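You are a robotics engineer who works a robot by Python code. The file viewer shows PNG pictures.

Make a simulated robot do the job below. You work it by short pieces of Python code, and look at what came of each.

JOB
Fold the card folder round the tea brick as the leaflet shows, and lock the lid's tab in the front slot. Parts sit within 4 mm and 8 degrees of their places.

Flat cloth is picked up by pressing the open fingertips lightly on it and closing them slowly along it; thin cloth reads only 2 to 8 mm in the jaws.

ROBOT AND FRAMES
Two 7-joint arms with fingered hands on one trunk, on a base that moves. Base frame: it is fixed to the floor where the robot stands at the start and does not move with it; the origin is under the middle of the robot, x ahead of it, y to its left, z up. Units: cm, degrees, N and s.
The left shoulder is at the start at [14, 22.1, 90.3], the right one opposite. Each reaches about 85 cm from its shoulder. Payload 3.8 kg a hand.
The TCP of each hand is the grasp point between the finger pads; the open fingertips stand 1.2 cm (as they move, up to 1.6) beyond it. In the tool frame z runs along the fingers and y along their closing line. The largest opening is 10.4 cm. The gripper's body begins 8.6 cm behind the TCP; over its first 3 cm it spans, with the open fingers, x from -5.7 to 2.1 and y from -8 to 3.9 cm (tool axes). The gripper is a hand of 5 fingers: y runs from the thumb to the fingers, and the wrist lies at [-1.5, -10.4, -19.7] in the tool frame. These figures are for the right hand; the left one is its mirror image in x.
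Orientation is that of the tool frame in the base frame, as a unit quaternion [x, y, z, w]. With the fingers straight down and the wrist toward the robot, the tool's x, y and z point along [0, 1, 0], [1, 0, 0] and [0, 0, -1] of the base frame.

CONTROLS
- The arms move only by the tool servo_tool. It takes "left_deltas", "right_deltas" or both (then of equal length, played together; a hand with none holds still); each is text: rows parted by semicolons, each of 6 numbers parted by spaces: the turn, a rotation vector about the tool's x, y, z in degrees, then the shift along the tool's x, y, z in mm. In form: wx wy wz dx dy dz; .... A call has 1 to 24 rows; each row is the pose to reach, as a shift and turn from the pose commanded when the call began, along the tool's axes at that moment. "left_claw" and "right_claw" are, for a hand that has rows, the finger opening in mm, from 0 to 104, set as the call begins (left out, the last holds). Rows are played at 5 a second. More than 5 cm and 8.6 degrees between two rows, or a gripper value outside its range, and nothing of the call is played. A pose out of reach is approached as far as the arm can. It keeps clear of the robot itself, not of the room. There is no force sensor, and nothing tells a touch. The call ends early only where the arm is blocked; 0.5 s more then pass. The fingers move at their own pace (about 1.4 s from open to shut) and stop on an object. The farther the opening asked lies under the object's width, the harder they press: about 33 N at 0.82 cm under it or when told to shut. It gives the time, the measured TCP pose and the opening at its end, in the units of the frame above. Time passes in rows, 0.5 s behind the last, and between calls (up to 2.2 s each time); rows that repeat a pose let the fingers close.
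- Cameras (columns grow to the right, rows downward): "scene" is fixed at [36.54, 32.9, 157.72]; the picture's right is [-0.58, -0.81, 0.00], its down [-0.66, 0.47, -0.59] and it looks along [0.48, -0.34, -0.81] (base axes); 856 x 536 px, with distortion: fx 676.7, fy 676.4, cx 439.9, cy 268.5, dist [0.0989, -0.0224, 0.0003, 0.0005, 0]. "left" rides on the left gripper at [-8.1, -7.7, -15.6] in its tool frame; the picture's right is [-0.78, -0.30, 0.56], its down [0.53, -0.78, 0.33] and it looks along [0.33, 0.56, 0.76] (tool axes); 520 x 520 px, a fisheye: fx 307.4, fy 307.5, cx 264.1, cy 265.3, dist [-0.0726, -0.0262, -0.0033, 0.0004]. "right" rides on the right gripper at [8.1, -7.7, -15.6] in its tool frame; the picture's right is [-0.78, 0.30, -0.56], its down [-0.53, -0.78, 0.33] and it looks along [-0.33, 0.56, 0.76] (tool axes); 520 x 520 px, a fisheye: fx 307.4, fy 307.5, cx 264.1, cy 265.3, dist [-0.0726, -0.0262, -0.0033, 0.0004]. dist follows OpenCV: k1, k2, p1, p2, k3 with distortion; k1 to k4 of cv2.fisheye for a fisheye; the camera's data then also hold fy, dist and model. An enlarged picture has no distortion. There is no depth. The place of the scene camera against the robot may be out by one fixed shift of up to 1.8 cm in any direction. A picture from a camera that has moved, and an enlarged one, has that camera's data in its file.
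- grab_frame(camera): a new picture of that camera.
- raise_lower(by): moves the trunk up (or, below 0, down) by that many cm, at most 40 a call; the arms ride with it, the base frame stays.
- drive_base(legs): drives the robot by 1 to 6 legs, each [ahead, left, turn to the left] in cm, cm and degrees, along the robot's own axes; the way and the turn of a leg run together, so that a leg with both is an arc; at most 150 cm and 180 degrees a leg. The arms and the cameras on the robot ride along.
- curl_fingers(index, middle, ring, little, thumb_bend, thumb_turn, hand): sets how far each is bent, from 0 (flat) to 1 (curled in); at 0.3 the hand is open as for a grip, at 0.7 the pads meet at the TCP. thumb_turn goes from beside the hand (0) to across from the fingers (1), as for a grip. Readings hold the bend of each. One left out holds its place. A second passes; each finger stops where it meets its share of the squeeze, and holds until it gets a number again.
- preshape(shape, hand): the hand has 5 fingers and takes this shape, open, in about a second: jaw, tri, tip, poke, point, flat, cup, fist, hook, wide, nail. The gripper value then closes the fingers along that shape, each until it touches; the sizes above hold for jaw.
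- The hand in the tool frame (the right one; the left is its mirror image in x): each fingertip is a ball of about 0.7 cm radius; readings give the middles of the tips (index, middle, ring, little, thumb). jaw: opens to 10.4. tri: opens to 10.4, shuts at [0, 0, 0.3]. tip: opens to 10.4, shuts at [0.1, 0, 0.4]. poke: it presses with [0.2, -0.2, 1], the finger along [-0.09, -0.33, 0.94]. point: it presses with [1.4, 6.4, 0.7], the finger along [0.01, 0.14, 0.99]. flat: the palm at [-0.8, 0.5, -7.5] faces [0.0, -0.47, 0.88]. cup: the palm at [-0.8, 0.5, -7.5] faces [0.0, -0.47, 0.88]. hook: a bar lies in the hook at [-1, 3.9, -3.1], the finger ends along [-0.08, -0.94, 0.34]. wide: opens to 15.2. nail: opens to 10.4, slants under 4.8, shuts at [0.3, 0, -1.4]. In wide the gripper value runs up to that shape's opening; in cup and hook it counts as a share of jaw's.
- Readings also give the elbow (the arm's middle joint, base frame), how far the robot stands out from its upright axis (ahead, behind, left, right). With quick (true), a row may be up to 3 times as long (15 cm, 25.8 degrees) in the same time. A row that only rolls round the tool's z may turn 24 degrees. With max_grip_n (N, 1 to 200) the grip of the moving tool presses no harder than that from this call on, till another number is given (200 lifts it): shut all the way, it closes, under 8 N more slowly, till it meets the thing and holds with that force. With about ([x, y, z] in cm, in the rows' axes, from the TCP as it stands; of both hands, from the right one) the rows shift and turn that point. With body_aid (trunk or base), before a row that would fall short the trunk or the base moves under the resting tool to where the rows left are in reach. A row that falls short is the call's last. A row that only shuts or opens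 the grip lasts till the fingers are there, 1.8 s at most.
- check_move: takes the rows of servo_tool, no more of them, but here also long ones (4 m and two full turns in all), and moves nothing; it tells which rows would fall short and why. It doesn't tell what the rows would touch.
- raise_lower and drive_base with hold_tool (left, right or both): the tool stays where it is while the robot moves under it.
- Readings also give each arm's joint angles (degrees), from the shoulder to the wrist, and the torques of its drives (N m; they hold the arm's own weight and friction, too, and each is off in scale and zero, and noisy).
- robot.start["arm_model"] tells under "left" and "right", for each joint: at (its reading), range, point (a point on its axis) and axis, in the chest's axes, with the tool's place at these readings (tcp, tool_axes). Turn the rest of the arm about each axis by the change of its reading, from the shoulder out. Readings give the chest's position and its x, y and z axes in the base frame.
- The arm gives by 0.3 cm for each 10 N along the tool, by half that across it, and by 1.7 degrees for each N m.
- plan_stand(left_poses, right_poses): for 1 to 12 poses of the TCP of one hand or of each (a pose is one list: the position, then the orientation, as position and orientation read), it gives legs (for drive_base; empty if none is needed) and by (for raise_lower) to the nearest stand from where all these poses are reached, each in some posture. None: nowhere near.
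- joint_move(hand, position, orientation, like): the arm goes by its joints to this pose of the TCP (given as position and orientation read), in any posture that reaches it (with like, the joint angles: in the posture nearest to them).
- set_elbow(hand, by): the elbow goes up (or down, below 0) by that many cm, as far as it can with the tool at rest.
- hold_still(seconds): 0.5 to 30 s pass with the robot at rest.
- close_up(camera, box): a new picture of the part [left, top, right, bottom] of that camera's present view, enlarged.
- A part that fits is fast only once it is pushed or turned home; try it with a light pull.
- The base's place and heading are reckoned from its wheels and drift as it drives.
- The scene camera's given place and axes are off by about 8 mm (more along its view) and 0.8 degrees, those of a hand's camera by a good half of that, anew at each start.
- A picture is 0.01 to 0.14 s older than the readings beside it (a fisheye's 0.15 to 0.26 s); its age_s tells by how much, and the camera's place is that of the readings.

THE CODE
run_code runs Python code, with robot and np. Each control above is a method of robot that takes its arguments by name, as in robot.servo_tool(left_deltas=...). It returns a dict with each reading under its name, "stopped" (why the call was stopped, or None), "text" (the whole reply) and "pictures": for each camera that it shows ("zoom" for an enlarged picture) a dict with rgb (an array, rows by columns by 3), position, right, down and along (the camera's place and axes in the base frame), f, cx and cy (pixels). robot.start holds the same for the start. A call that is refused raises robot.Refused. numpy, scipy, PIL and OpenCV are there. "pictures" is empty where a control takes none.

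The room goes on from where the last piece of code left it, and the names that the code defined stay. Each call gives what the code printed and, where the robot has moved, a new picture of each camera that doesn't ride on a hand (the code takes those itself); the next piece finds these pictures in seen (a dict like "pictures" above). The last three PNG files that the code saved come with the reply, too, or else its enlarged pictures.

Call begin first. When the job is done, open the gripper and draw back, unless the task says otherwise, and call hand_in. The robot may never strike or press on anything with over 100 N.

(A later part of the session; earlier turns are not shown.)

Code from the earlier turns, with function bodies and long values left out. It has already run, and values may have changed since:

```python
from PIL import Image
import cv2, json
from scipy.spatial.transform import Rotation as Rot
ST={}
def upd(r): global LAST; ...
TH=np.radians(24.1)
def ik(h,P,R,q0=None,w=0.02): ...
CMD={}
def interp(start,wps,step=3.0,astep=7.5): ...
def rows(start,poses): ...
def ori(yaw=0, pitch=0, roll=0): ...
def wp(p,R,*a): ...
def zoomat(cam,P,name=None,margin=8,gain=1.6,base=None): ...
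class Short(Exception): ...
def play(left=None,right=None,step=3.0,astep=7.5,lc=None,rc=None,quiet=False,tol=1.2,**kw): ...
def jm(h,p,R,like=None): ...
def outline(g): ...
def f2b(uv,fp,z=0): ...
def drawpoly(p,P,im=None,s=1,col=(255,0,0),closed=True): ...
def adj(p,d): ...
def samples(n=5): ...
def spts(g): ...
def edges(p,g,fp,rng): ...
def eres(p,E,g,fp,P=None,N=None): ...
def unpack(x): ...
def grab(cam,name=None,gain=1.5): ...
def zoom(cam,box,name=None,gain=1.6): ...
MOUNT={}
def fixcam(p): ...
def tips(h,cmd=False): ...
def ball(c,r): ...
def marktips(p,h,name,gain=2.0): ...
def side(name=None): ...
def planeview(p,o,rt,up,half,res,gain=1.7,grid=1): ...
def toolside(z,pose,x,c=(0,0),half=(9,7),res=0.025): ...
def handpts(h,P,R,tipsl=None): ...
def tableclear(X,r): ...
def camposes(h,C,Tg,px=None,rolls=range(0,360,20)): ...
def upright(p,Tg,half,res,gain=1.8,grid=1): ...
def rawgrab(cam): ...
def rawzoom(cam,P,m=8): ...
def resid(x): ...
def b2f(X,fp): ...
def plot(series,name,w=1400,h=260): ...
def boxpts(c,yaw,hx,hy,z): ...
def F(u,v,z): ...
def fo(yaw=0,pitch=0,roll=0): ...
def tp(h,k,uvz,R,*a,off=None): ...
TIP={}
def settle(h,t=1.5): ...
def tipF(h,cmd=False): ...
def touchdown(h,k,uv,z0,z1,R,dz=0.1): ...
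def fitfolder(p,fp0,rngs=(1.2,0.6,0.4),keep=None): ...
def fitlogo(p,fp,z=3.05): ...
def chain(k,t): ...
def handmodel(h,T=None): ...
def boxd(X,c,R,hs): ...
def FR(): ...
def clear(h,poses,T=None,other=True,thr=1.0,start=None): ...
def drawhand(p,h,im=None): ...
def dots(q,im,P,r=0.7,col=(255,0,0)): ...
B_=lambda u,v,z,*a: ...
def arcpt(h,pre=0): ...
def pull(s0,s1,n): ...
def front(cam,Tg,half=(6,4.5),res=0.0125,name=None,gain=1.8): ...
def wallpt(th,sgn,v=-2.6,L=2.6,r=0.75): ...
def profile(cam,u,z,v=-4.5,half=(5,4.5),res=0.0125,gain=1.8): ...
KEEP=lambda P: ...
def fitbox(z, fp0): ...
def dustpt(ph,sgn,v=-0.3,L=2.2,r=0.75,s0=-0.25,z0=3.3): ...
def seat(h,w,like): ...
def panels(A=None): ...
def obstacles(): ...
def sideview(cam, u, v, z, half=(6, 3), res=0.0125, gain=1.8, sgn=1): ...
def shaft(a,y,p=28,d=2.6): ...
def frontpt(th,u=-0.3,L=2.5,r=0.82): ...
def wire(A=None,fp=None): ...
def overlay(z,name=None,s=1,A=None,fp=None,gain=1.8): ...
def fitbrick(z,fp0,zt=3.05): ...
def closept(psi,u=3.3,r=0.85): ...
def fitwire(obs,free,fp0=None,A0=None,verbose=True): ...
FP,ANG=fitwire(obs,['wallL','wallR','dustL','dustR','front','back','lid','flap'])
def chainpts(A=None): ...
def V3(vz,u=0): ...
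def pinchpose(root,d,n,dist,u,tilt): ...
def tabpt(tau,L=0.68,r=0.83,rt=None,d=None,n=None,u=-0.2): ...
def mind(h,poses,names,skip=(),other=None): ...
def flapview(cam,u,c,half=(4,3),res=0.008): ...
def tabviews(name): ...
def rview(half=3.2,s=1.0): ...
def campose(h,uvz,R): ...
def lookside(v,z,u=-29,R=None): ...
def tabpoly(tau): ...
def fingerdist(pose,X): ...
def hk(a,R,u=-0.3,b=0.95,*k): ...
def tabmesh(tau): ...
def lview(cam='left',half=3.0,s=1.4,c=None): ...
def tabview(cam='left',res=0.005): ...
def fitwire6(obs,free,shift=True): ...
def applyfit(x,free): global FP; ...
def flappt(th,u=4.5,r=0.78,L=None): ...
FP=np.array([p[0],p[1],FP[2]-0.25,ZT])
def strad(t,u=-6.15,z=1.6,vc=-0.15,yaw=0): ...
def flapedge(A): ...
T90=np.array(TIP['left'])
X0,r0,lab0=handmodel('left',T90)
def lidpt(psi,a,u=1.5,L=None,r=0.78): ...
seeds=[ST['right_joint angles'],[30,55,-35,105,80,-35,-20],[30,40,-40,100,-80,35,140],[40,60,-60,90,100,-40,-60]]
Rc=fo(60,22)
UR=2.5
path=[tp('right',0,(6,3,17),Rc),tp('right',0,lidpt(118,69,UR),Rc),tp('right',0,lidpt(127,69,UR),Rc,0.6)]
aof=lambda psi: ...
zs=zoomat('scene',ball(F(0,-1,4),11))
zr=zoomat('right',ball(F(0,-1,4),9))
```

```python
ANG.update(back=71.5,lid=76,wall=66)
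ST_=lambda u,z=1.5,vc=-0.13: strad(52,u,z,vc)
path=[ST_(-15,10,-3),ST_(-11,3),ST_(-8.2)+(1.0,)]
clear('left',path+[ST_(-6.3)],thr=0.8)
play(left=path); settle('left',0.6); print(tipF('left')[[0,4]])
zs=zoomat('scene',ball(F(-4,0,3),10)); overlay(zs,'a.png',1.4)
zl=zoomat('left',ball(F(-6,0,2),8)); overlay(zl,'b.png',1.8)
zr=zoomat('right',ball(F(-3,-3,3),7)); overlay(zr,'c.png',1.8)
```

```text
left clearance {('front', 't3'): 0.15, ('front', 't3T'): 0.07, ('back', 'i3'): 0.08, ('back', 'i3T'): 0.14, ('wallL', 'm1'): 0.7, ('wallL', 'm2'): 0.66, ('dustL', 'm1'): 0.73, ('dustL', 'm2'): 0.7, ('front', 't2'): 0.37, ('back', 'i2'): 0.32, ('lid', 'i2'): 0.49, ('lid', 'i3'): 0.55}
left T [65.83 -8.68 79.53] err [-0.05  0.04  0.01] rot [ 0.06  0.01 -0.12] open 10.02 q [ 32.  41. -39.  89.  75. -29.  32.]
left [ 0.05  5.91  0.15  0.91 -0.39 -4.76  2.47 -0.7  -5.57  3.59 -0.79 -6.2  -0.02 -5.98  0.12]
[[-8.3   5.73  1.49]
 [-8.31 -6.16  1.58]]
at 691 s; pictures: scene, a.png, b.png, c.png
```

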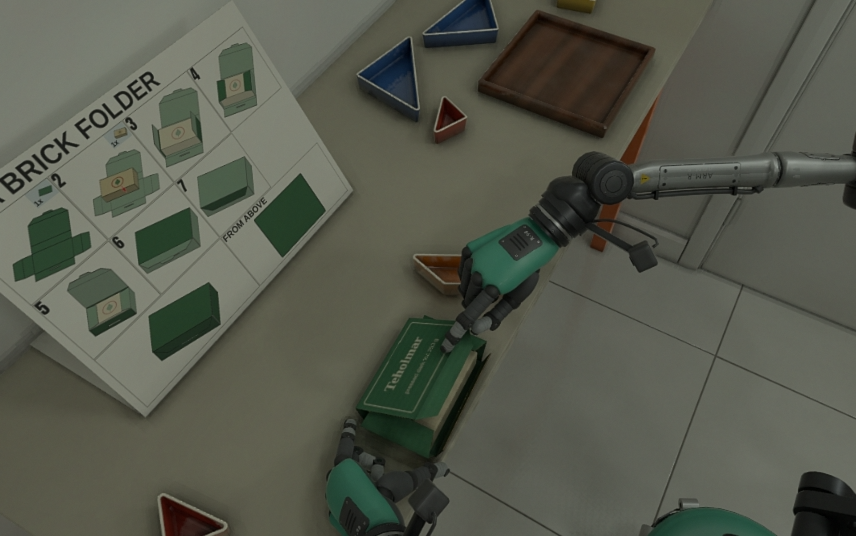

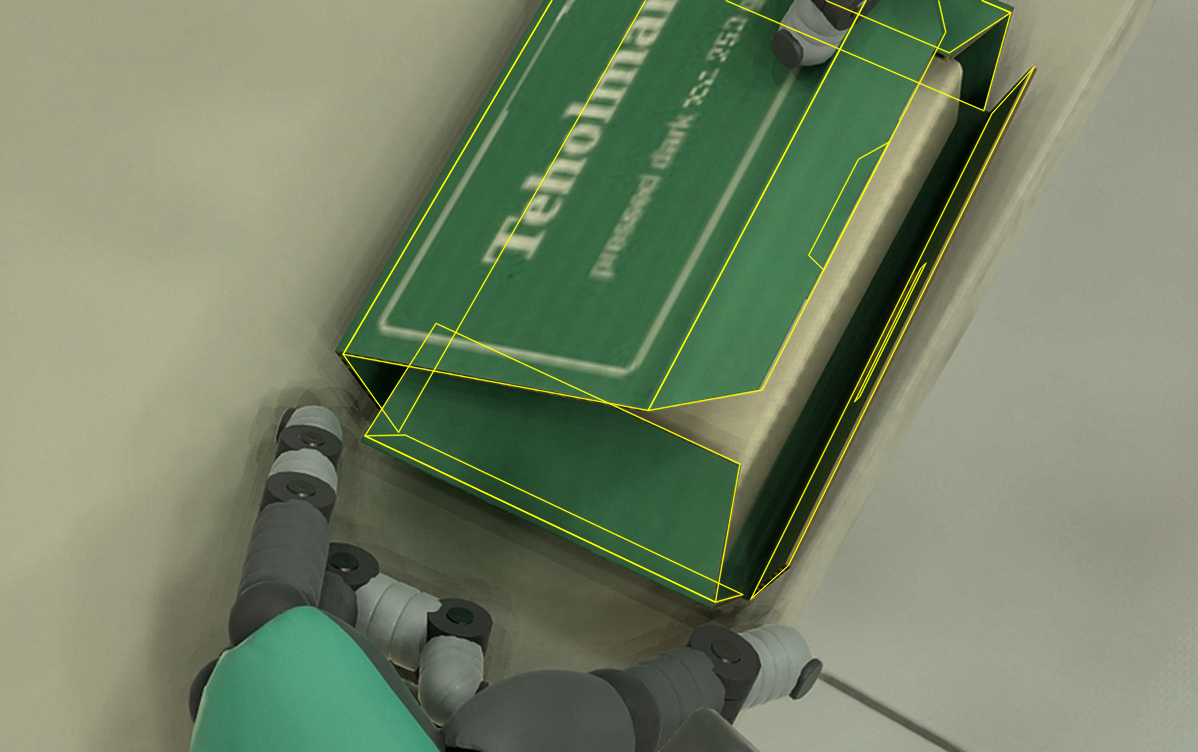

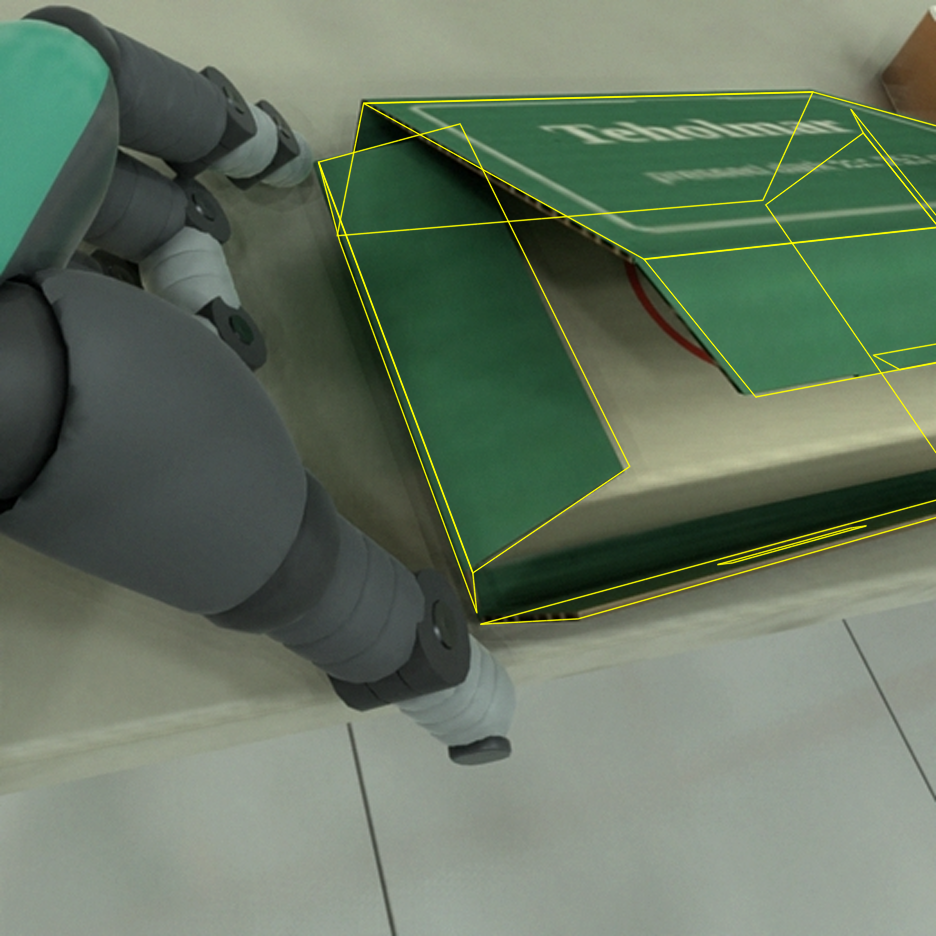

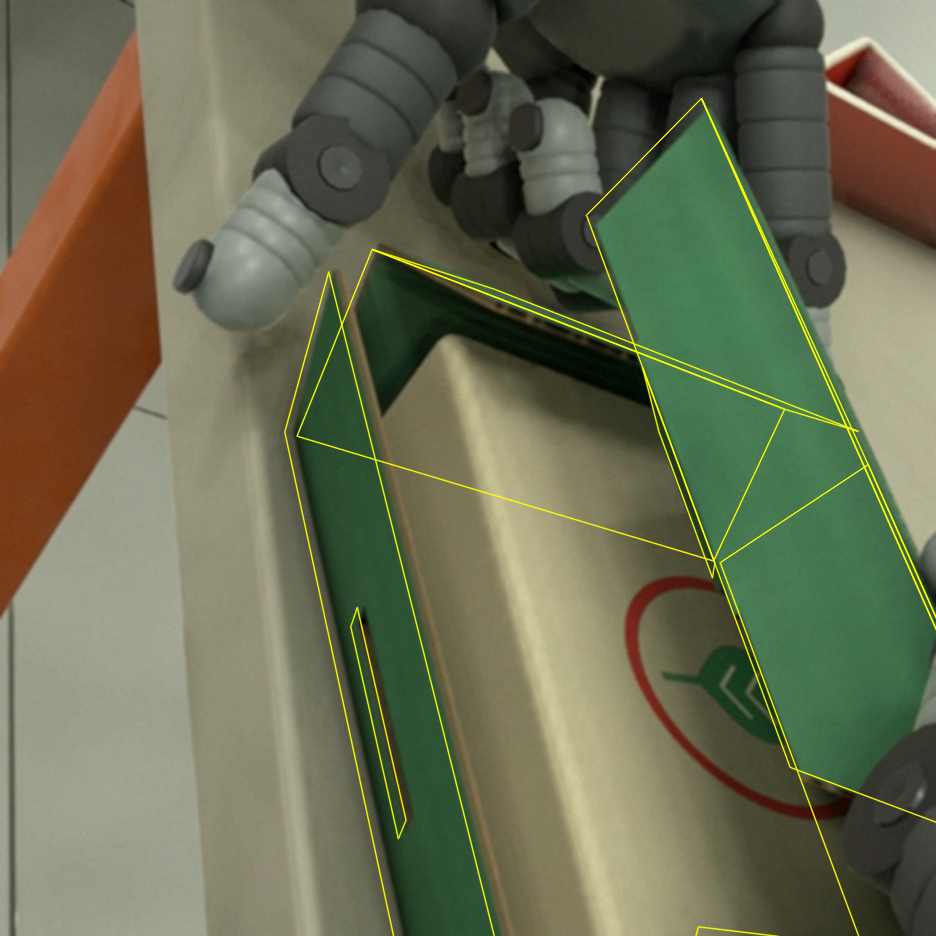

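```python
SS=lambda u,z=1.5,vc=-0.15: strad(52,u,z,vc,yaw=-2)
play(left=[SS(-7.2)+(0.4,),SS(-6.45)+(0.2,)]); settle('left',0.6); print(tipF('left')[[0,4]])
zs=zoomat('scene',ball(F(-4,0,3),10)); overlay(zs,'a.png',1.4)
zl=zoomat('left',ball(F(-6,0,2),8)); overlay(zl,'b.png',1.8)
zr=zoomat('right',ball(F(-5,-4,3),5)); overlay(zr,'c.png',1.8)
```

```text
left T [ 65.99 -10.4   79.48] err [ 0.01  0.06 -0.04] rot [0.29 0.24 0.18] open 9.27 q [ 34.  39. -40.  88.  74. -30.  32.]
left [-0.03  5.89  0.18  0.91 -0.39 -4.76  2.47 -0.7  -5.57  3.59 -0.79 -6.2  -0.02 -5.98  0.12]
[[-6.29  5.72  1.52]
 [-6.76 -6.14  1.56]]
at 694 s; pictures: scene, a.png, b.png, c.png
```

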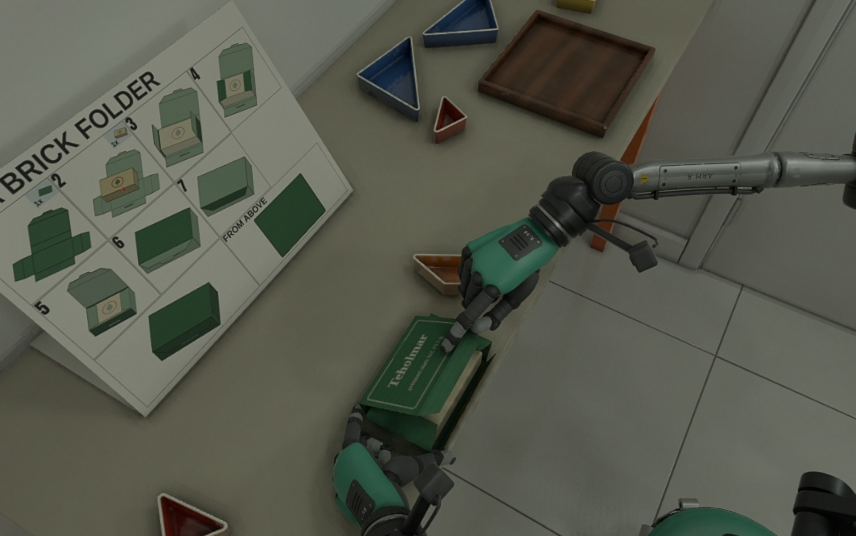

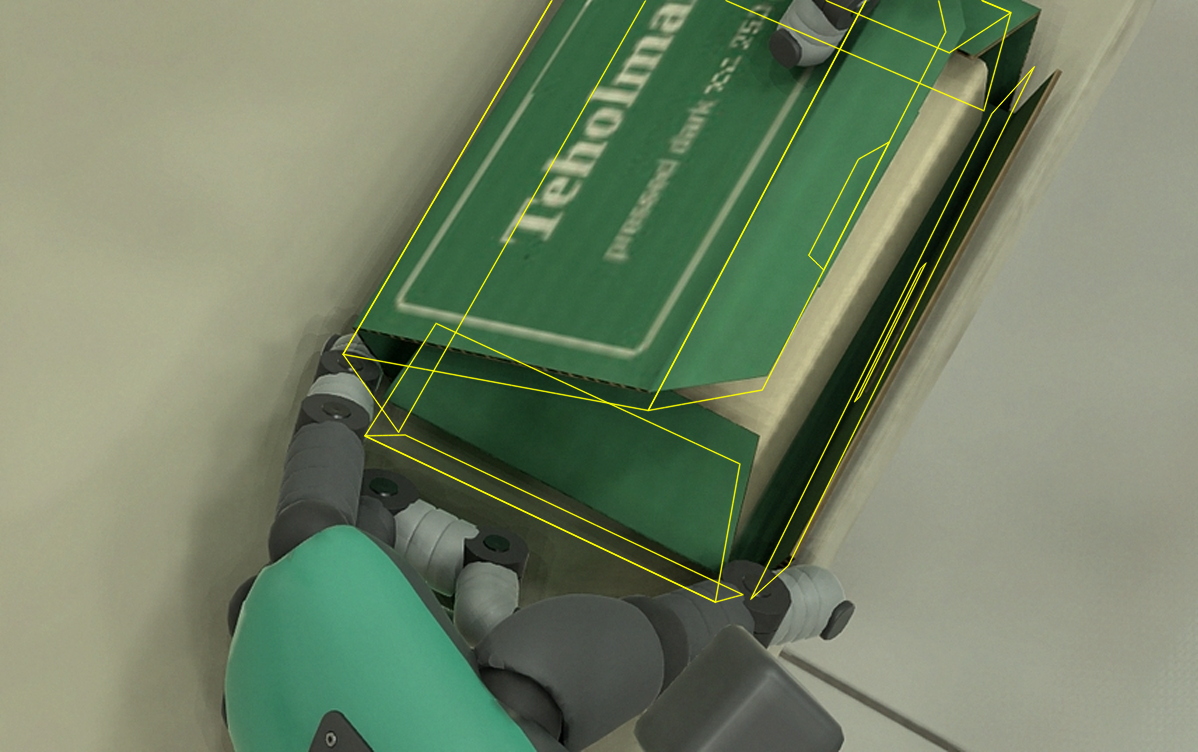

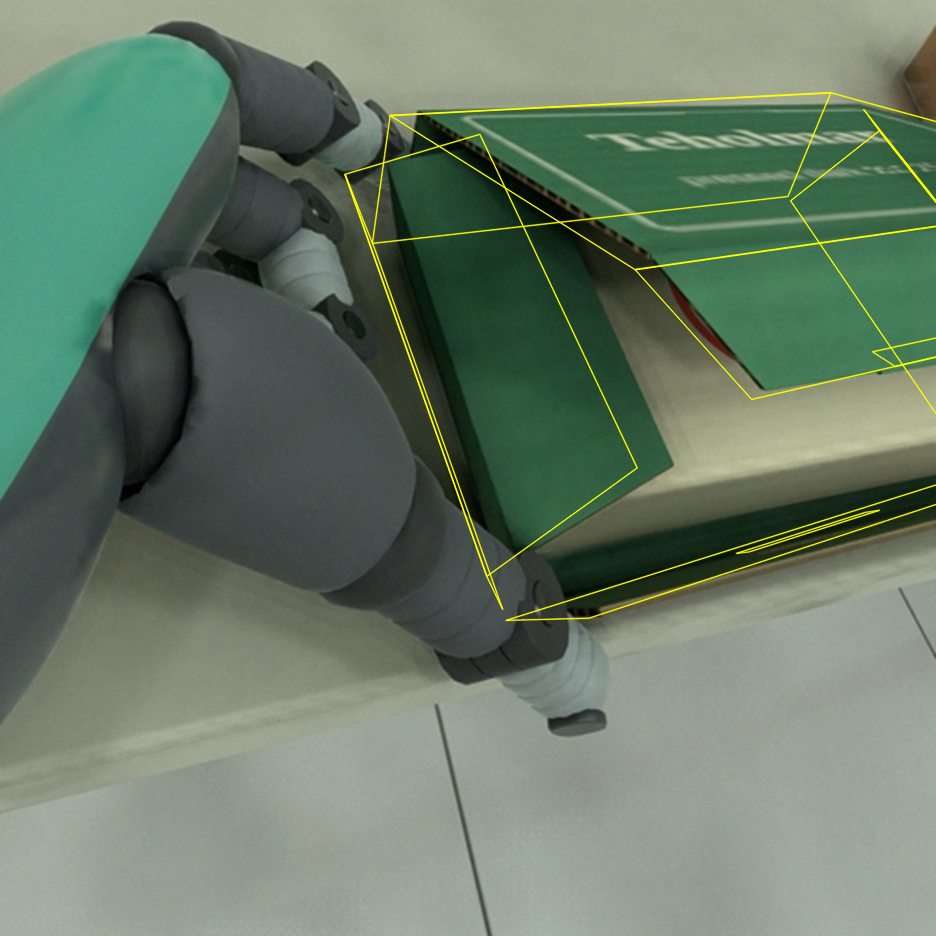

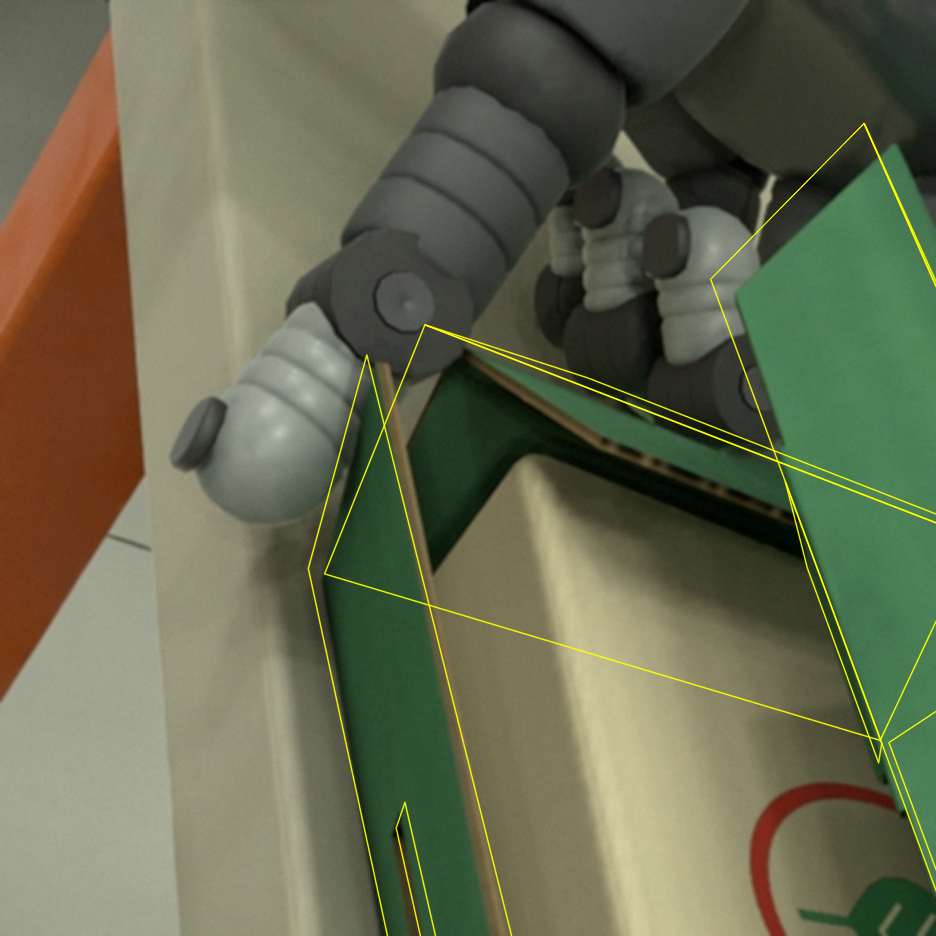

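```python
play(left=[SS(-8.5)+(0.5,),SS(-12,3.5),strad(52,-16,11,-3)])
play(right=[tp('right',0,lidpt(p_,70,UR+0.3,L=8.6),Rc) for p_ in np.arange(146,117,-3.5)]+[tp('right',0,(7,2,18),Rc)])
upd(robot.preshape(shape='tip',hand='right')); upd(robot.preshape(shape='point',hand='left'))
play(right=[CMD['right']],rc=58); settle('right',1.5); settle('left',0.5)
ANG.update(back=69.5,lid=62,wall=67)
zs=zoomat('scene',ball(F(0,-1,5),11)); Image.fromarray(cv2.resize(np.clip(zs['rgb']*2.0,0,255).astype(np.uint8),None,fx=1.6,fy=1.6,interpolation=cv2.INTER_CUBIC)).save('a.png')
zr=zoomat('right',ball(F(0,-1,4),10)); Image.fromarray(cv2.resize(np.clip(zr['rgb']*2.0,0,255).astype(np.uint8),None,fx=2,fy=2,interpolation=cv2.INTER_CUBIC)).save('b.png')
for h in('right','left'):
  for yaw in(0,15,30):
    for pit in(-38,-17):
        R=fo(yaw*(1 if h=='right' else -1),pit); P=F(0,2.5,4.2); print(h,yaw,pit,[(ik(h,P,R,sd)[0].round().astype(int).tolist(),round(float(ik(h,P,R,sd)[1]),1)) for sd in(ST[h+'_joint angles'],[50,50,-50,90,30,-80,0])])
```

```text
left T [62.56 -1.16 89.13] err [ 0.07 -0.03  0.11] rot [-0.02  0.13  0.28] open 9.75 q [ 27.  61. -29. 105.  86. -33.  36.]
right T [ 67.62 -29.77  93.58] err [-0.16 -0.06  0.01] rot [ 0.02 -0.05 -0.2 ] open 0.0 q [ 58.  41. -44.  86. -85.  55. 139.]
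right T [ 67.79 -29.56  93.58] err [0.01 0.15 0.01] rot [ 0.02 -0.05 -0.2 ] open 5.79 q [ 58.  41. -44.  87. -85.  55. 139.]
right [-0.02  3.59  0.39 -0.9  -0.42 -4.75 -2.51 -0.76 -5.63 -3.74 -0.82 -6.21 -0.04 -3.74  0.24]
left [-1.4   6.22  0.05  0.87 -0.68 -5.78  2.51 -0.97 -6.23  3.73 -0.95 -6.81 -1.75  3.1  -2.74]
right 0 -38 [([85, -15, -8, 3, -163, 76, 171], 11.6), ([85, -16, -67, 11, 61, -81, 23], 2.6)]
right 0 -17 [([84, -15, -8, 3, -163, 62, 171], 11.3), ([68, -1, -54, 54, 32, -81, 38], 0.0)]
right 15 -38 [([86, -19, -15, 3, -163, 78, 171], 6.2), ([85, -17, -71, 11, 66, -80, 9], 3.0)]
right 15 -17 [([85, -19, -14, 3, -163, 64, 171], 5.6), ([67, -2, -50, 53, 33, -79, 20], 0.0)]
right 30 -38 [([82, -21, -27, 11, -159, 82, 171], 3.3), ([85, -18, -68, 11, 62, -80, -6], 3.3)]
right 30 -17 [([61, -12, -24, 49, -163, 82, 171], 0.8), ([68, -2, -49, 51, 39, -77, 4], 0.0)]
left 0 -38 [([85, -10, -67, 11, 64, -82, 25], 0.8), ([84, -11, -57, 11, 53, -83, 24], 0.8)]
left 0 -17 [([72, 12, -66, 64, 44, -81, 50], 0.0), ([63, 7, -49, 64, 29, -86, 42], 0.0)]
left 15 -38 [([85, -11, -70, 11, 66, -82, 11], 1.2), ([84, -11, -62, 11, 58, -82, 11], 1.2)]
left 15 -17 [([72, 13, -66, 63, 49, -77, 34], 0.0), ([64, 8, -51, 63, 36, -82, 28], 0.0)]
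left 30 -38 [([86, -12, -76, 11, 71, -81, -3], 1.5), ([85, -12, -63, 11, 58, -82, -4], 1.5)]
left 30 -17 [([73, 13, -66, 62, 54, -74, 17], 0.0), ([64, 8, -48, 62, 40, -80, 10], 0.0)]
at 705 s; pictures: scene, a.png, b.png
```

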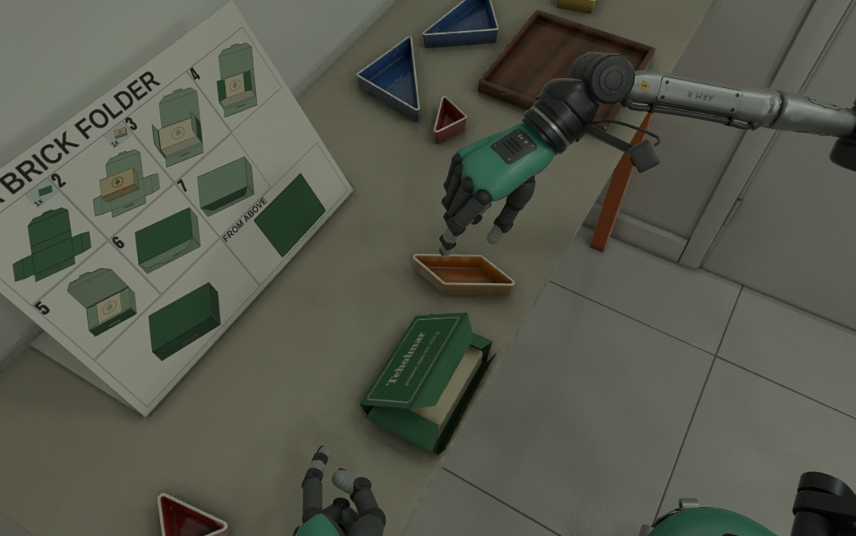

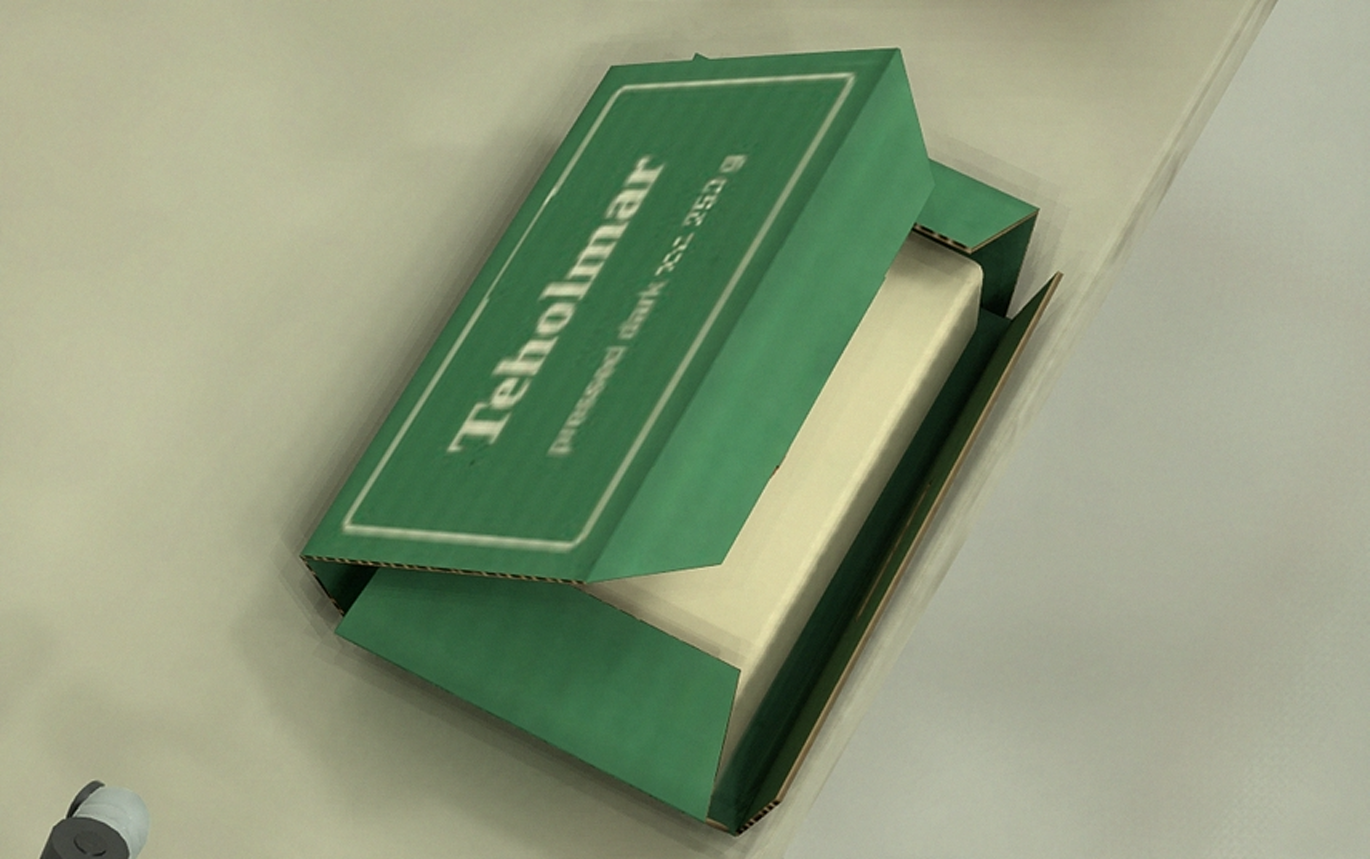

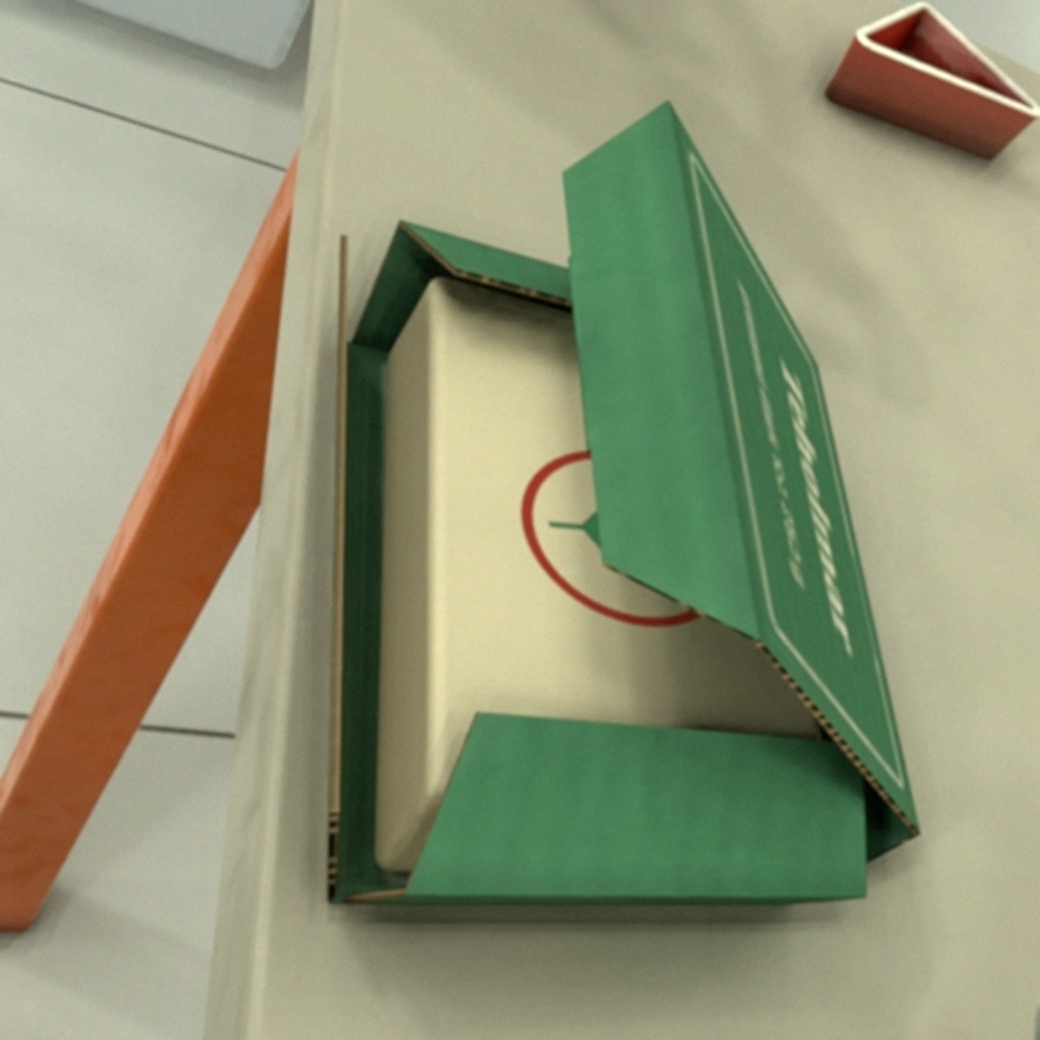

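```python
Ls=[(('lid',0),(301,556)),(('lid',1),(586,581)),(('lid',2),(899,48)),(('lid',3),(611,66)),(('flap',1),(722,564)),(('flap',2),(933,187)),(('wL',2),(335,631)),(('dL',1),(740,670)),(('wL',1),(706,822)),(('front',1),(778,801)),(('front',2),(1060,273)),(('wR',1),(1038,210)),(('dR',1),(971,252)),(('wR',2),(696,54))]
Lr=[(('front',1),(343,237)),(('front',2),(334,815)),(('front',3),(332,902)),(('wR',1),(408,896)),(('wR',2),(866,896)),(('dR',1),(477,713)),(('wL',1),(402,222)),(('wL',0),(353,343)),(('dL',1),(457,270)),(('flap',1),(563,174)),(('flap',2),(605,564)),(('lid',2),(759,642)),(('lid',1),(669,101)),(('lid',3),(918,833)),(('lid',0),(817,362))]
fr=['wallL','dustL','wallR','dustR','front','back','lid','flap']
fps,As=fitwire([(zs,1.6,Ls)],fr); fpr,Ar=fitwire([(zr,2,Lr)],fr); fitlogo(zr,fpr)
FP=(fps+fpr)/2; ANG.update({k:(As[k]+Ar[k])/2 for k in fr})
def cal(psi,a,u=1.5,t=0,h=3.0,L=7.5,pit=None,D=None):
    # right 'tip': thumb on lid, index behind back wall
    th=np.array(lidpt(psi,a,L=L)[1:]); ar=np.radians(a); ix=np.array([4.37+h*np.cos(ar)+0.76*np.sin(ar),0.1+h*np.sin(ar)-0.76*np.cos(ar)]); y=ix-th; dist=np.linalg.norm(y); y/=dist
    if pit is not None: y=np.array([np.cos(np.radians(pit)),np.sin(np.radians(pit))])
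    z=V3(np.array([y[1],-y[0]]))*np.cos(np.radians(t))-FR()[:,0]*np.sin(np.radians(t)); Y=V3(y); R=np.c_[np.cross(Y,z),Y,z]
    return F(u,*th)-R@np.array(TH),R,dist,np.degrees(np.arctan2(y[1],y[0]))
TH=[0,-4.3,0.22]
for t in(-20,0,20,40):
    out=[]
    for psi,a,pit in((132,70,-22),(158,73,-27),(160,93,None),(180,92,None)):
        P,R,dist,ang=cal(psi,a,t=t,pit=pit); q,e=ik('right',P,R,[68,-1,-54,54,32,-81,38]); out.append((q.round().astype(int).tolist(),round(float(e),1),round(float(dist),2),round(float(ang))))
    print(t,out)
print(ST['base'] if 'base' in ST else [k for k in ST])
```

```text
T [ 66.21 -17.53] 2.0 {'wallL': np.float64(71.3), 'dustL': np.float64(80.8), 'wallR': np.float64(66.1), 'dustR': np.float64(81.0), 'front': np.float64(74.0), 'back': np.float64(68.9), 'lid': np.float64(70.1), 'flap': np.float64(72.7)} res [0.01 0.06 0.02 0.04 0.05 0.05 0.01 0.03 0.02 0.01 0.02 0.02 0.01 0.02]
T [ 66.44 -17.51] 2.0 {'wallL': np.float64(69.4), 'dustL': np.float64(81.9), 'wallR': np.float64(65.9), 'dustR': np.float64(83.2), 'front': np.float64(72.7), 'back': np.float64(69.7), 'lid': np.float64(69.2), 'flap': np.float64(73.5)} res [0.02 0.02 0.04 0.03 0.02 0.04 0.02 0.07 0.   0.02 0.01 0.03 0.02 0.03 0.05]
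logo [-0.24  0.07  2.2 ] 3594
-20 [([87, -22, -57, 11, 30, -80, 22], 0.6, 8.46, -22), ([84, -22, -57, 11, 30, -82, 21], 0.5, 8.39, -27), ([78, -15, -59, 28, 30, -89, 26], 0.0, 8.46, -27), ([68, 0, -66, 63, 19, -90, 43], 0.0, 8.38, -9)]
0 [([77, -6, -50, 37, 37, -83, 31], 0.0, 8.46, -22), ([74, -6, -50, 38, 38, -86, 31], 0.0, 8.39, -27), ([71, -2, -51, 48, 37, -88, 35], 0.0, 8.46, -27), ([60, 9, -55, 74, 25, -82, 47], 0.0, 8.38, -9)]
20 [([68, 3, -41, 51, 44, -79, 37], 0.0, 8.46, -22), ([65, 4, -41, 53, 45, -82, 38], 0.0, 8.39, -27), ([62, 6, -41, 59, 44, -83, 41], 0.0, 8.46, -27), ([51, 14, -45, 81, 34, -71, 47], 0.0, 8.38, -9)]
40 [([58, 8, -31, 60, 51, -72, 40], 0.0, 8.46, -22), ([55, 8, -32, 62, 52, -74, 42], 0.0, 8.39, -27), ([52, 10, -32, 67, 51, -75, 44], 0.0, 8.46, -27), ([41, 15, -33, 82, 45, -59, 42], 0.0, 8.38, -9)]
['stopped', 't', 'left_position', 'left_orientation', 'left_opening', 'left_shape', 'left_bend', 'left_fingertips', 'left_joint angles', 'left_joint torques', 'left_elbow', 'right_position', 'right_orientation', 'right_opening', 'right_shape', 'right_bend', 'right_fingertips', 'right_joint angles', 'right_joint torques', 'right_elbow', 'trunk travel left (down, up)', 'robot x, y, heading', 'stands out', 'chest position', 'chest axes', 'arm_model', "left joints allow a turn about the tool's z of", "right joints allow a turn about the tool's z of", 'right hand out of reach, approached as far as the arm can']
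at 705 s; pictures: none, as the robot has not moved
```

```python
play(right=[CMD['right']],rc=69); settle('right',1.0); TH=list(TIP['right'][4]); print(np.linalg.norm(TIP['right'][0]-TIP['right'][4]))
TT=22; UC=1.2
w=cal(131,69.5,UC,TT,pit=-20)[:2]; pre=(w[0]+np.array([0,0,7.])+FR()[:,0]*2,w[1])
seq=interp(CMD['right'],[pre,w],6,15); print(robot.check_move(right_deltas=rows(CMD['right'],seq))['text']); clear('right',[pre,w])
Rf_=fo(-32,66)
A0=dict(ANG)
for psi,a,pit,fw in((139,69.5,-22,74),(157,72,-27,74),(160,93,None,93),(170,93,None,93),(180,92,None,90)):
    w=cal(psi,a,UC,TT,pit=pit)[:2]; ANG.update(back=a,lid=psi-a,front=fw); wl=tp('left',0,frontpt(fw,0.3,1.85),Rf_)
    clear('right',[w],start=w,other=wl,thr=0.7); clear('left',[wl],start=wl,other=w,thr=0.7)
ANG.update(A0)
print(ik('left',*wl)[0].round(),ik('left',*wl)[1],ik('left',*wl,[5,60,-50,110,70,40,-25])[0].round())
```

```text
right T [ 67.79 -29.56  93.58] err [0.01 0.15 0.01] rot [ 0.02 -0.05 -0.2 ] open 7.04 q [ 58.  41. -44.  87. -85.  55. 139.]
right [-0.04  4.13  0.4  -0.9  -0.42 -4.75 -2.51 -0.76 -5.63 -3.74 -0.82 -6.21 -0.01 -4.13  0.27]
8.2610774115729
right hand would fall short: row 4, 5, 6, 7, 8 (row 4: joint 5, 7 at its end (1 is at the shoulder); short by 0.4 cm and 3.0 degrees; another posture of the arm reaches the last pose; with body_aid the robot looks for a place from which the rows are in reach)
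right fingertips at the last pose, as now bent (base frame): [[76.2, 14.0, 84.6], [75.0, 10.3, 90.2], [75.6, 8.6, 90.5], [76.2, 7.4, 90.7], [69.3, 10.5, 87.5]]
right clearance {('lid', 't3T'): 0.95}
right clearance {('lid', 't3'): 0.25, ('lid', 't3T'): -0.08}
left clearance {('front', 'i3'): 0.29, ('front', 'i3T'): 0.05}
right clearance {('back', 'i3'): 0.25, ('back', 'i3T'): -0.03, ('lid', 'i3'): 0.29, ('lid', 'i3T'): 0.05, ('lid', 't3'): 0.39, ('lid', 't3T'): -0.08}
left clearance {('front', 'i3'): 0.29, ('front', 'i3T'): 0.05}
right clearance {('brick', 'i3'): 0.37, ('brick', 'i3T'): 0.01, ('back', 'i3'): 0.08, ('back', 'i3T'): -0.24, ('lid', 'i3'): 0.19, ('lid', 'i3T'): 0.04, ('lid', 't3'): 0.4, ('lid', 't3T'): -0.08}
left clearance {('front', 'i3'): 0.39, ('front', 'i3T'): 0.06}
right clearance {('brick', 'i3'): 0.35, ('brick', 'i3T'): 0.04, ('back', 'i3'): 0.06, ('back', 'i3T'): -0.21, ('lid', 'i3'): 0.18, ('lid', 'i3T'): 0.08, ('lid', 't3'): 0.41, ('lid', 't3T'): -0.08}
left clearance {('front', 'i3'): 0.39, ('front', 'i3T'): 0.06, ('flap', 'i2'): 0.03, ('flap', 'i3'): 0.02, ('flap', 'i3T'): 0.58, ('tab', 'i2'): 0.02, ('tab', 'i3'): -0.04, ('tab', 'i3T'): 0.16}
right clearance {('brick', 'i3'): 0.41, ('brick', 'i3T'): 0.16, ('brick', 't3T'): 0.57, ('dustR', 'r1'): 0.68, ('back', 'i3'): 0.07, ('back', 'i3T'): -0.14, ('lid', 'i3'): 0.17, ('lid', 'i3T'): 0.15, ('lid', 't3'): 0.41, ('lid', 't3T'): -0.08}
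left clearance {('front', 'i3'): 0.37, ('front', 'i3T'): 0.06, ('flap', 'i2'): 0.64, ('flap', 'i3'): -0.37, ('flap', 'i3T'): -0.74, ('tab', 'i3'): -0.01, ('tab', 'i3T'): -0.25}
[ 14.  29. -49.  81.  41.  39. -14.] 0.0015403002615025604 [ 22.  33. -61.  81.  56.  44. -22.]
at 707 s; pictures: scene
```

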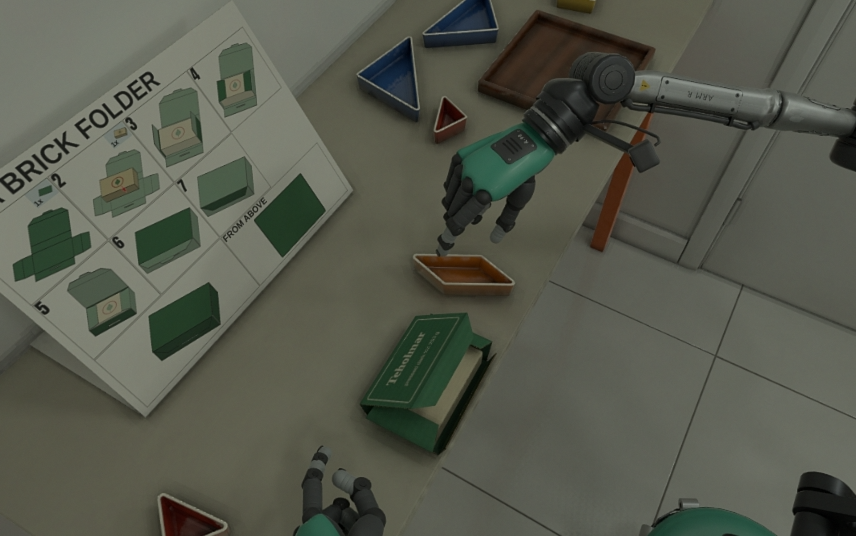

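```python
def cal(psi,a,u=1.2,t=22,h=2.95,gap=0.0,rt_=0.84):
    T=TIP['right']; dv=T[0]-T[4]; D=np.linalg.norm(dv[1:]); ar=np.radians(a); ix=np.array([4.37+h*np.cos(ar)+(0.76+gap)*np.sin(ar),0.1+h*np.sin(ar)-(0.76+gap)*np.cos(ar)])
    f=lambda L:np.array(lidpt(psi,a,L=L,r=rt_)[1:]); from scipy.optimize import brentq
    L=brentq(lambda L:np.linalg.norm(f(L)-ix)-D,3,12); th=f(L); y=(ix-th)/D
    z=V3(np.array([y[1],-y[0]]))*np.cos(np.radians(t))-FR()[:,0]*np.sin(np.radians(t)); Y=V3(y); R=np.c_[np.cross(Y,z),Y,z]
    R=R@Rot.from_rotvec([-np.arctan2(dv[2],dv[1]),0,0]).as_matrix()
    cal.L=L; cal.pit=np.degrees(np.arctan2(y[1],y[0])); return F(u,*th)-R@T[4],R
wA=cal(155,71,gap=0.25,h=3.1); print(cal.L,cal.pit,ik('right',*wA,[68,3,-41,51,44,-79,37]))
LA=cal.L; RA=wA[1]; RB=Rot.from_rotvec(FR()[:,0]*np.radians(10)).as_matrix()@RA
hi=tp('right',4,(5,-1,19),RB); q,e=ik('right',*hi,[68,3,-41,51,44,-79,37]); print(q.round(),e)
P0,R0=CMD['right']; play(right=[(P0+np.array([0,0,7.]),R0)])
seat('right',hi,q)
path=[tp('right',4,lidpt(130,69.5,1.2,L=LA,r=0.84),RB),tp('right',4,lidpt(137,69.5,1.2,L=LA,r=0.84),RB,0.5)]
clear('right',path); play(right=path)
path=[tp('right',4,lidpt(137+18*s,69.5+1.5*s,1.2,L=LA,r=0.84),Rot.from_rotvec(FR()[:,0]*np.radians(10*(1-s))).as_matrix()@RA) for s in np.linspace(0.1,1,10)]
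play(right=path); settle('right',0.6); print(tipF('right')[[0,4]])
ANG.update(back=71,lid=84)
zs=zoomat('scene',ball(F(0,0,4),11)); overlay(zs,'a.png',1.4)
zr=zoomat('right',ball(F(0,-1,4),9)); overlay(zr,'b.png',1.8)
```

```text
7.1319186370310845 -33.01690249063752 (array([ 69.43,  -0.37, -39.58,  41.07,  47.28, -82.03,  35.64]), np.float64(0.000427732747708982))
[ 70.  11. -36.  68.  48. -93.  43.] 0.00044446546572938914
right T [ 67.76 -29.68 100.62] err [-0.02  0.02  0.05] rot [ 0.02 -0.05 -0.2 ] open 7.05 q [ 66.  42. -44.  88. -85.  60. 145.]
right T [ 69.37 -22.55  95.68] err [-0.06 -0.02  0.1 ] rot [-0.15  0.02  0.1 ] open 7.06 q [ 69.  10. -35.  68.  46. -94.  42.]
right clearance {('lid', 't3'): 0.55, ('lid', 't3T'): 0.22}
right T [ 71.39 -18.71  85.32] err [ 0.14 -0.05 -0.13] rot [-0.27 -0.03  0.01] open 7.06 q [ 66.   2. -38.  53.  42. -79.  38.]
right T [ 69.53 -18.72  82.97] err [ 0.11  0.01 -0.15] rot [ 0.16 -0.14 -0.03] open 7.02 q [ 69.  -1. -37.  40.  45. -82.  35.]
right [-0.04  4.13  0.4  -0.9  -0.42 -4.75 -2.51 -0.76 -5.63 -3.74 -0.82 -6.21 -0.04 -4.31  0.23]
[[ 1.23  6.44  2.52]
 [ 1.26 -0.61  7.16]]
at 717 s; pictures: scene, a.png, b.png
```

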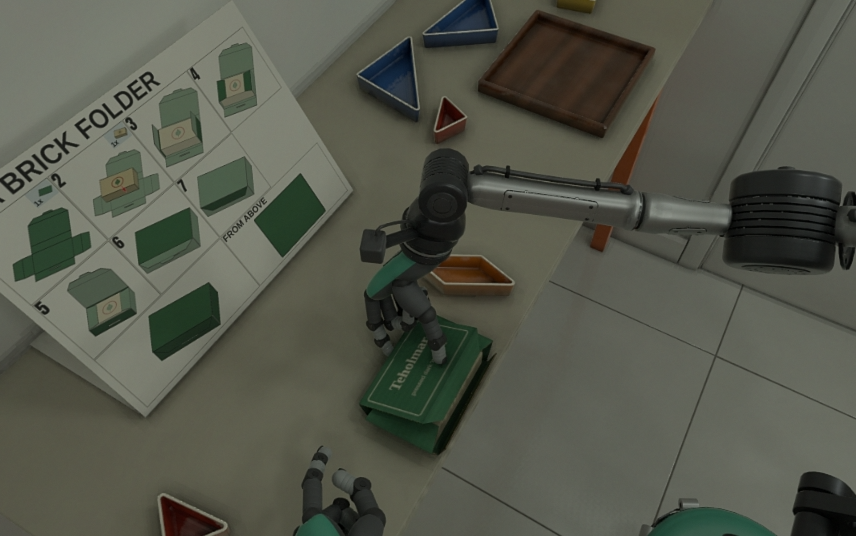

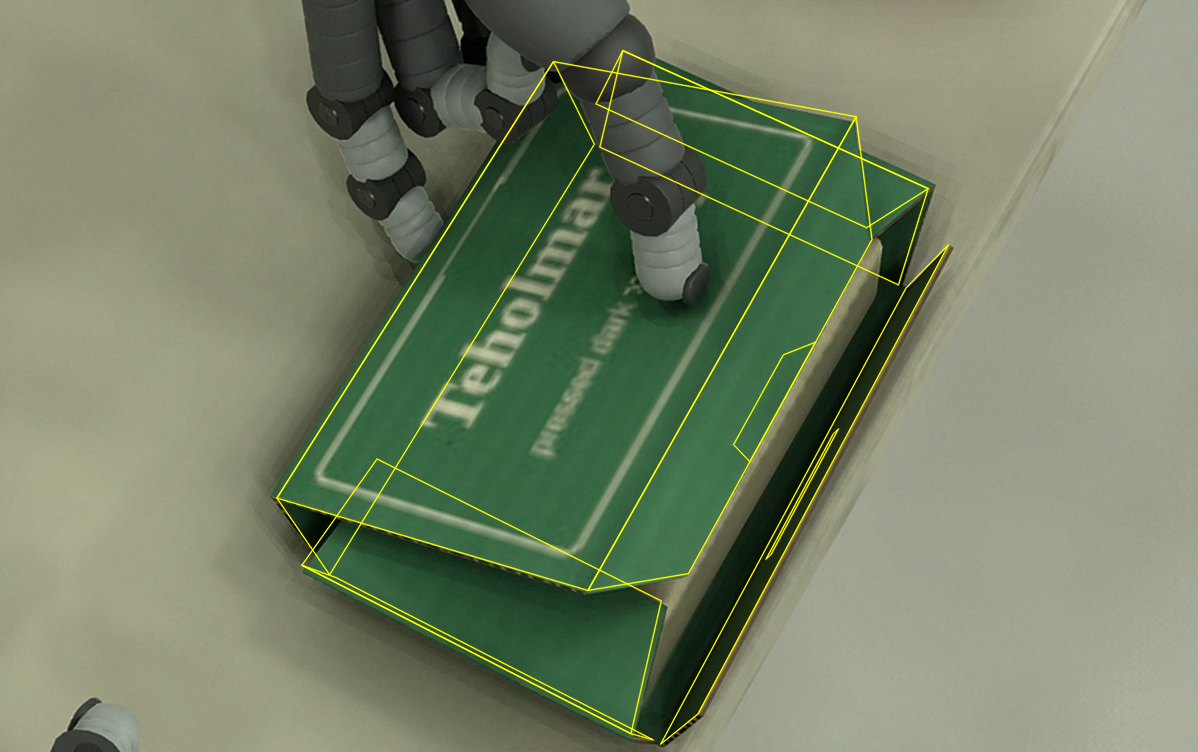

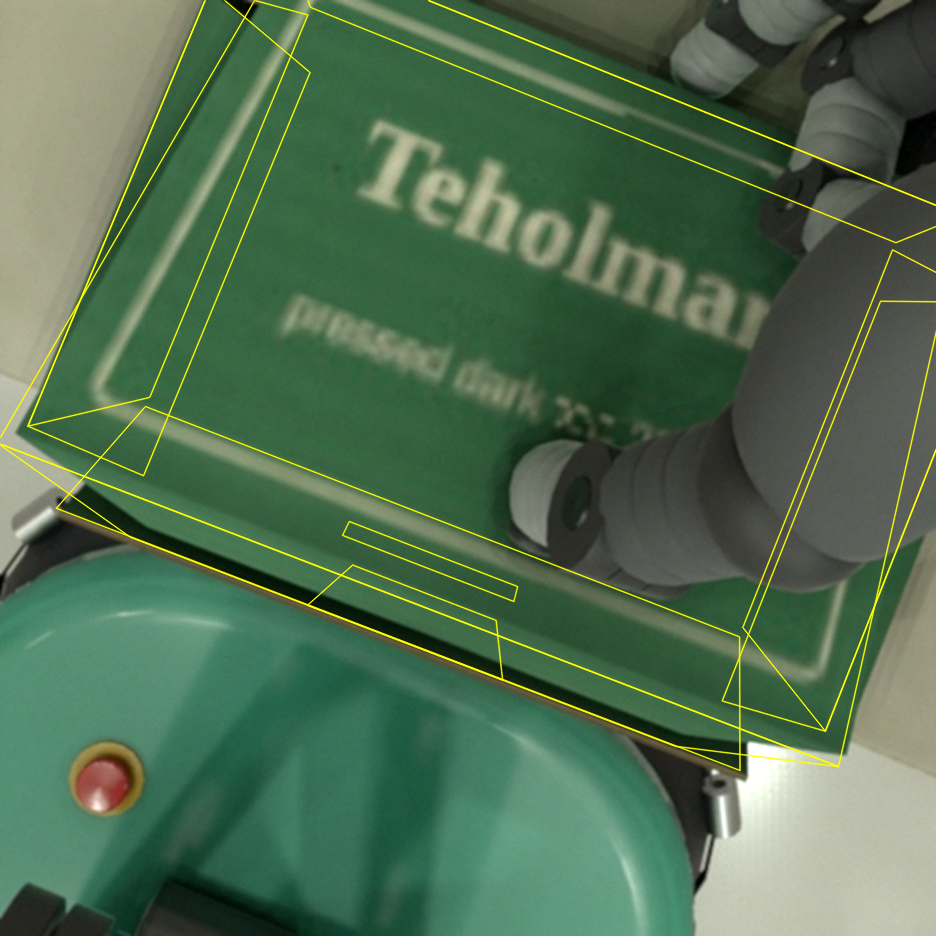

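```python
ANG.update(back=71,lid=85.5); TIP['right'][4]=[-0.03,-4.22,0.25]
Rf_=fo(-32,66); UL=0.3
path=[tp('left',0,(-10,-9,12),fo(-45,45)),tp('left',0,(-4,-10,6),Rf_),tp('left',0,(UL-0.8,-8,2.3),Rf_,1.5),tp('left',0,frontpt(62,UL,1.9),Rf_,0.7)]
clear('left',path,thr=1.5)
play(left=path); settle('left',0.6); print(tipF('left')[[0,4]], b2f(CMD['left'][0]+CMD['left'][1]@MOUNT['left'][0],FP), ST['left_elbow'])
zs=zoomat('scene',ball(F(0,0,4),11)); overlay(zs,'a.png',1.4)
zl=zoomat('left',ball(F(0,-4,3.5),8.5)); overlay(zl,'b.png',2)
```

```text
left clearance {('front', 'i3T'): 0.4, ('table', 'i3T'): 0.9, ('front', 'i3'): 0.64, ('table', 'i3'): 1.24, ('front', 'i2'): 1.28}
left T [ 58.43 -15.65  73.66] err [-0.04 -0.11 -0.02] rot [-0.02 -0.07 -0.08] open 0.03 q [  -3.   -1.   -8.   81.  142.  -39. -147.]
left [-1.4   6.22  0.05  0.87 -0.68 -5.78  2.51 -0.97 -6.23  3.73 -0.95 -6.81 -1.75  3.1  -2.74]
[[ 0.4  -6.34  1.46]
 [-1.33 -9.77 -0.25]] [[ -4.59 -26.82  -4.91]] [8.87, 5.23, 85.82]
at 722 s; pictures: scene, a.png, b.png
```

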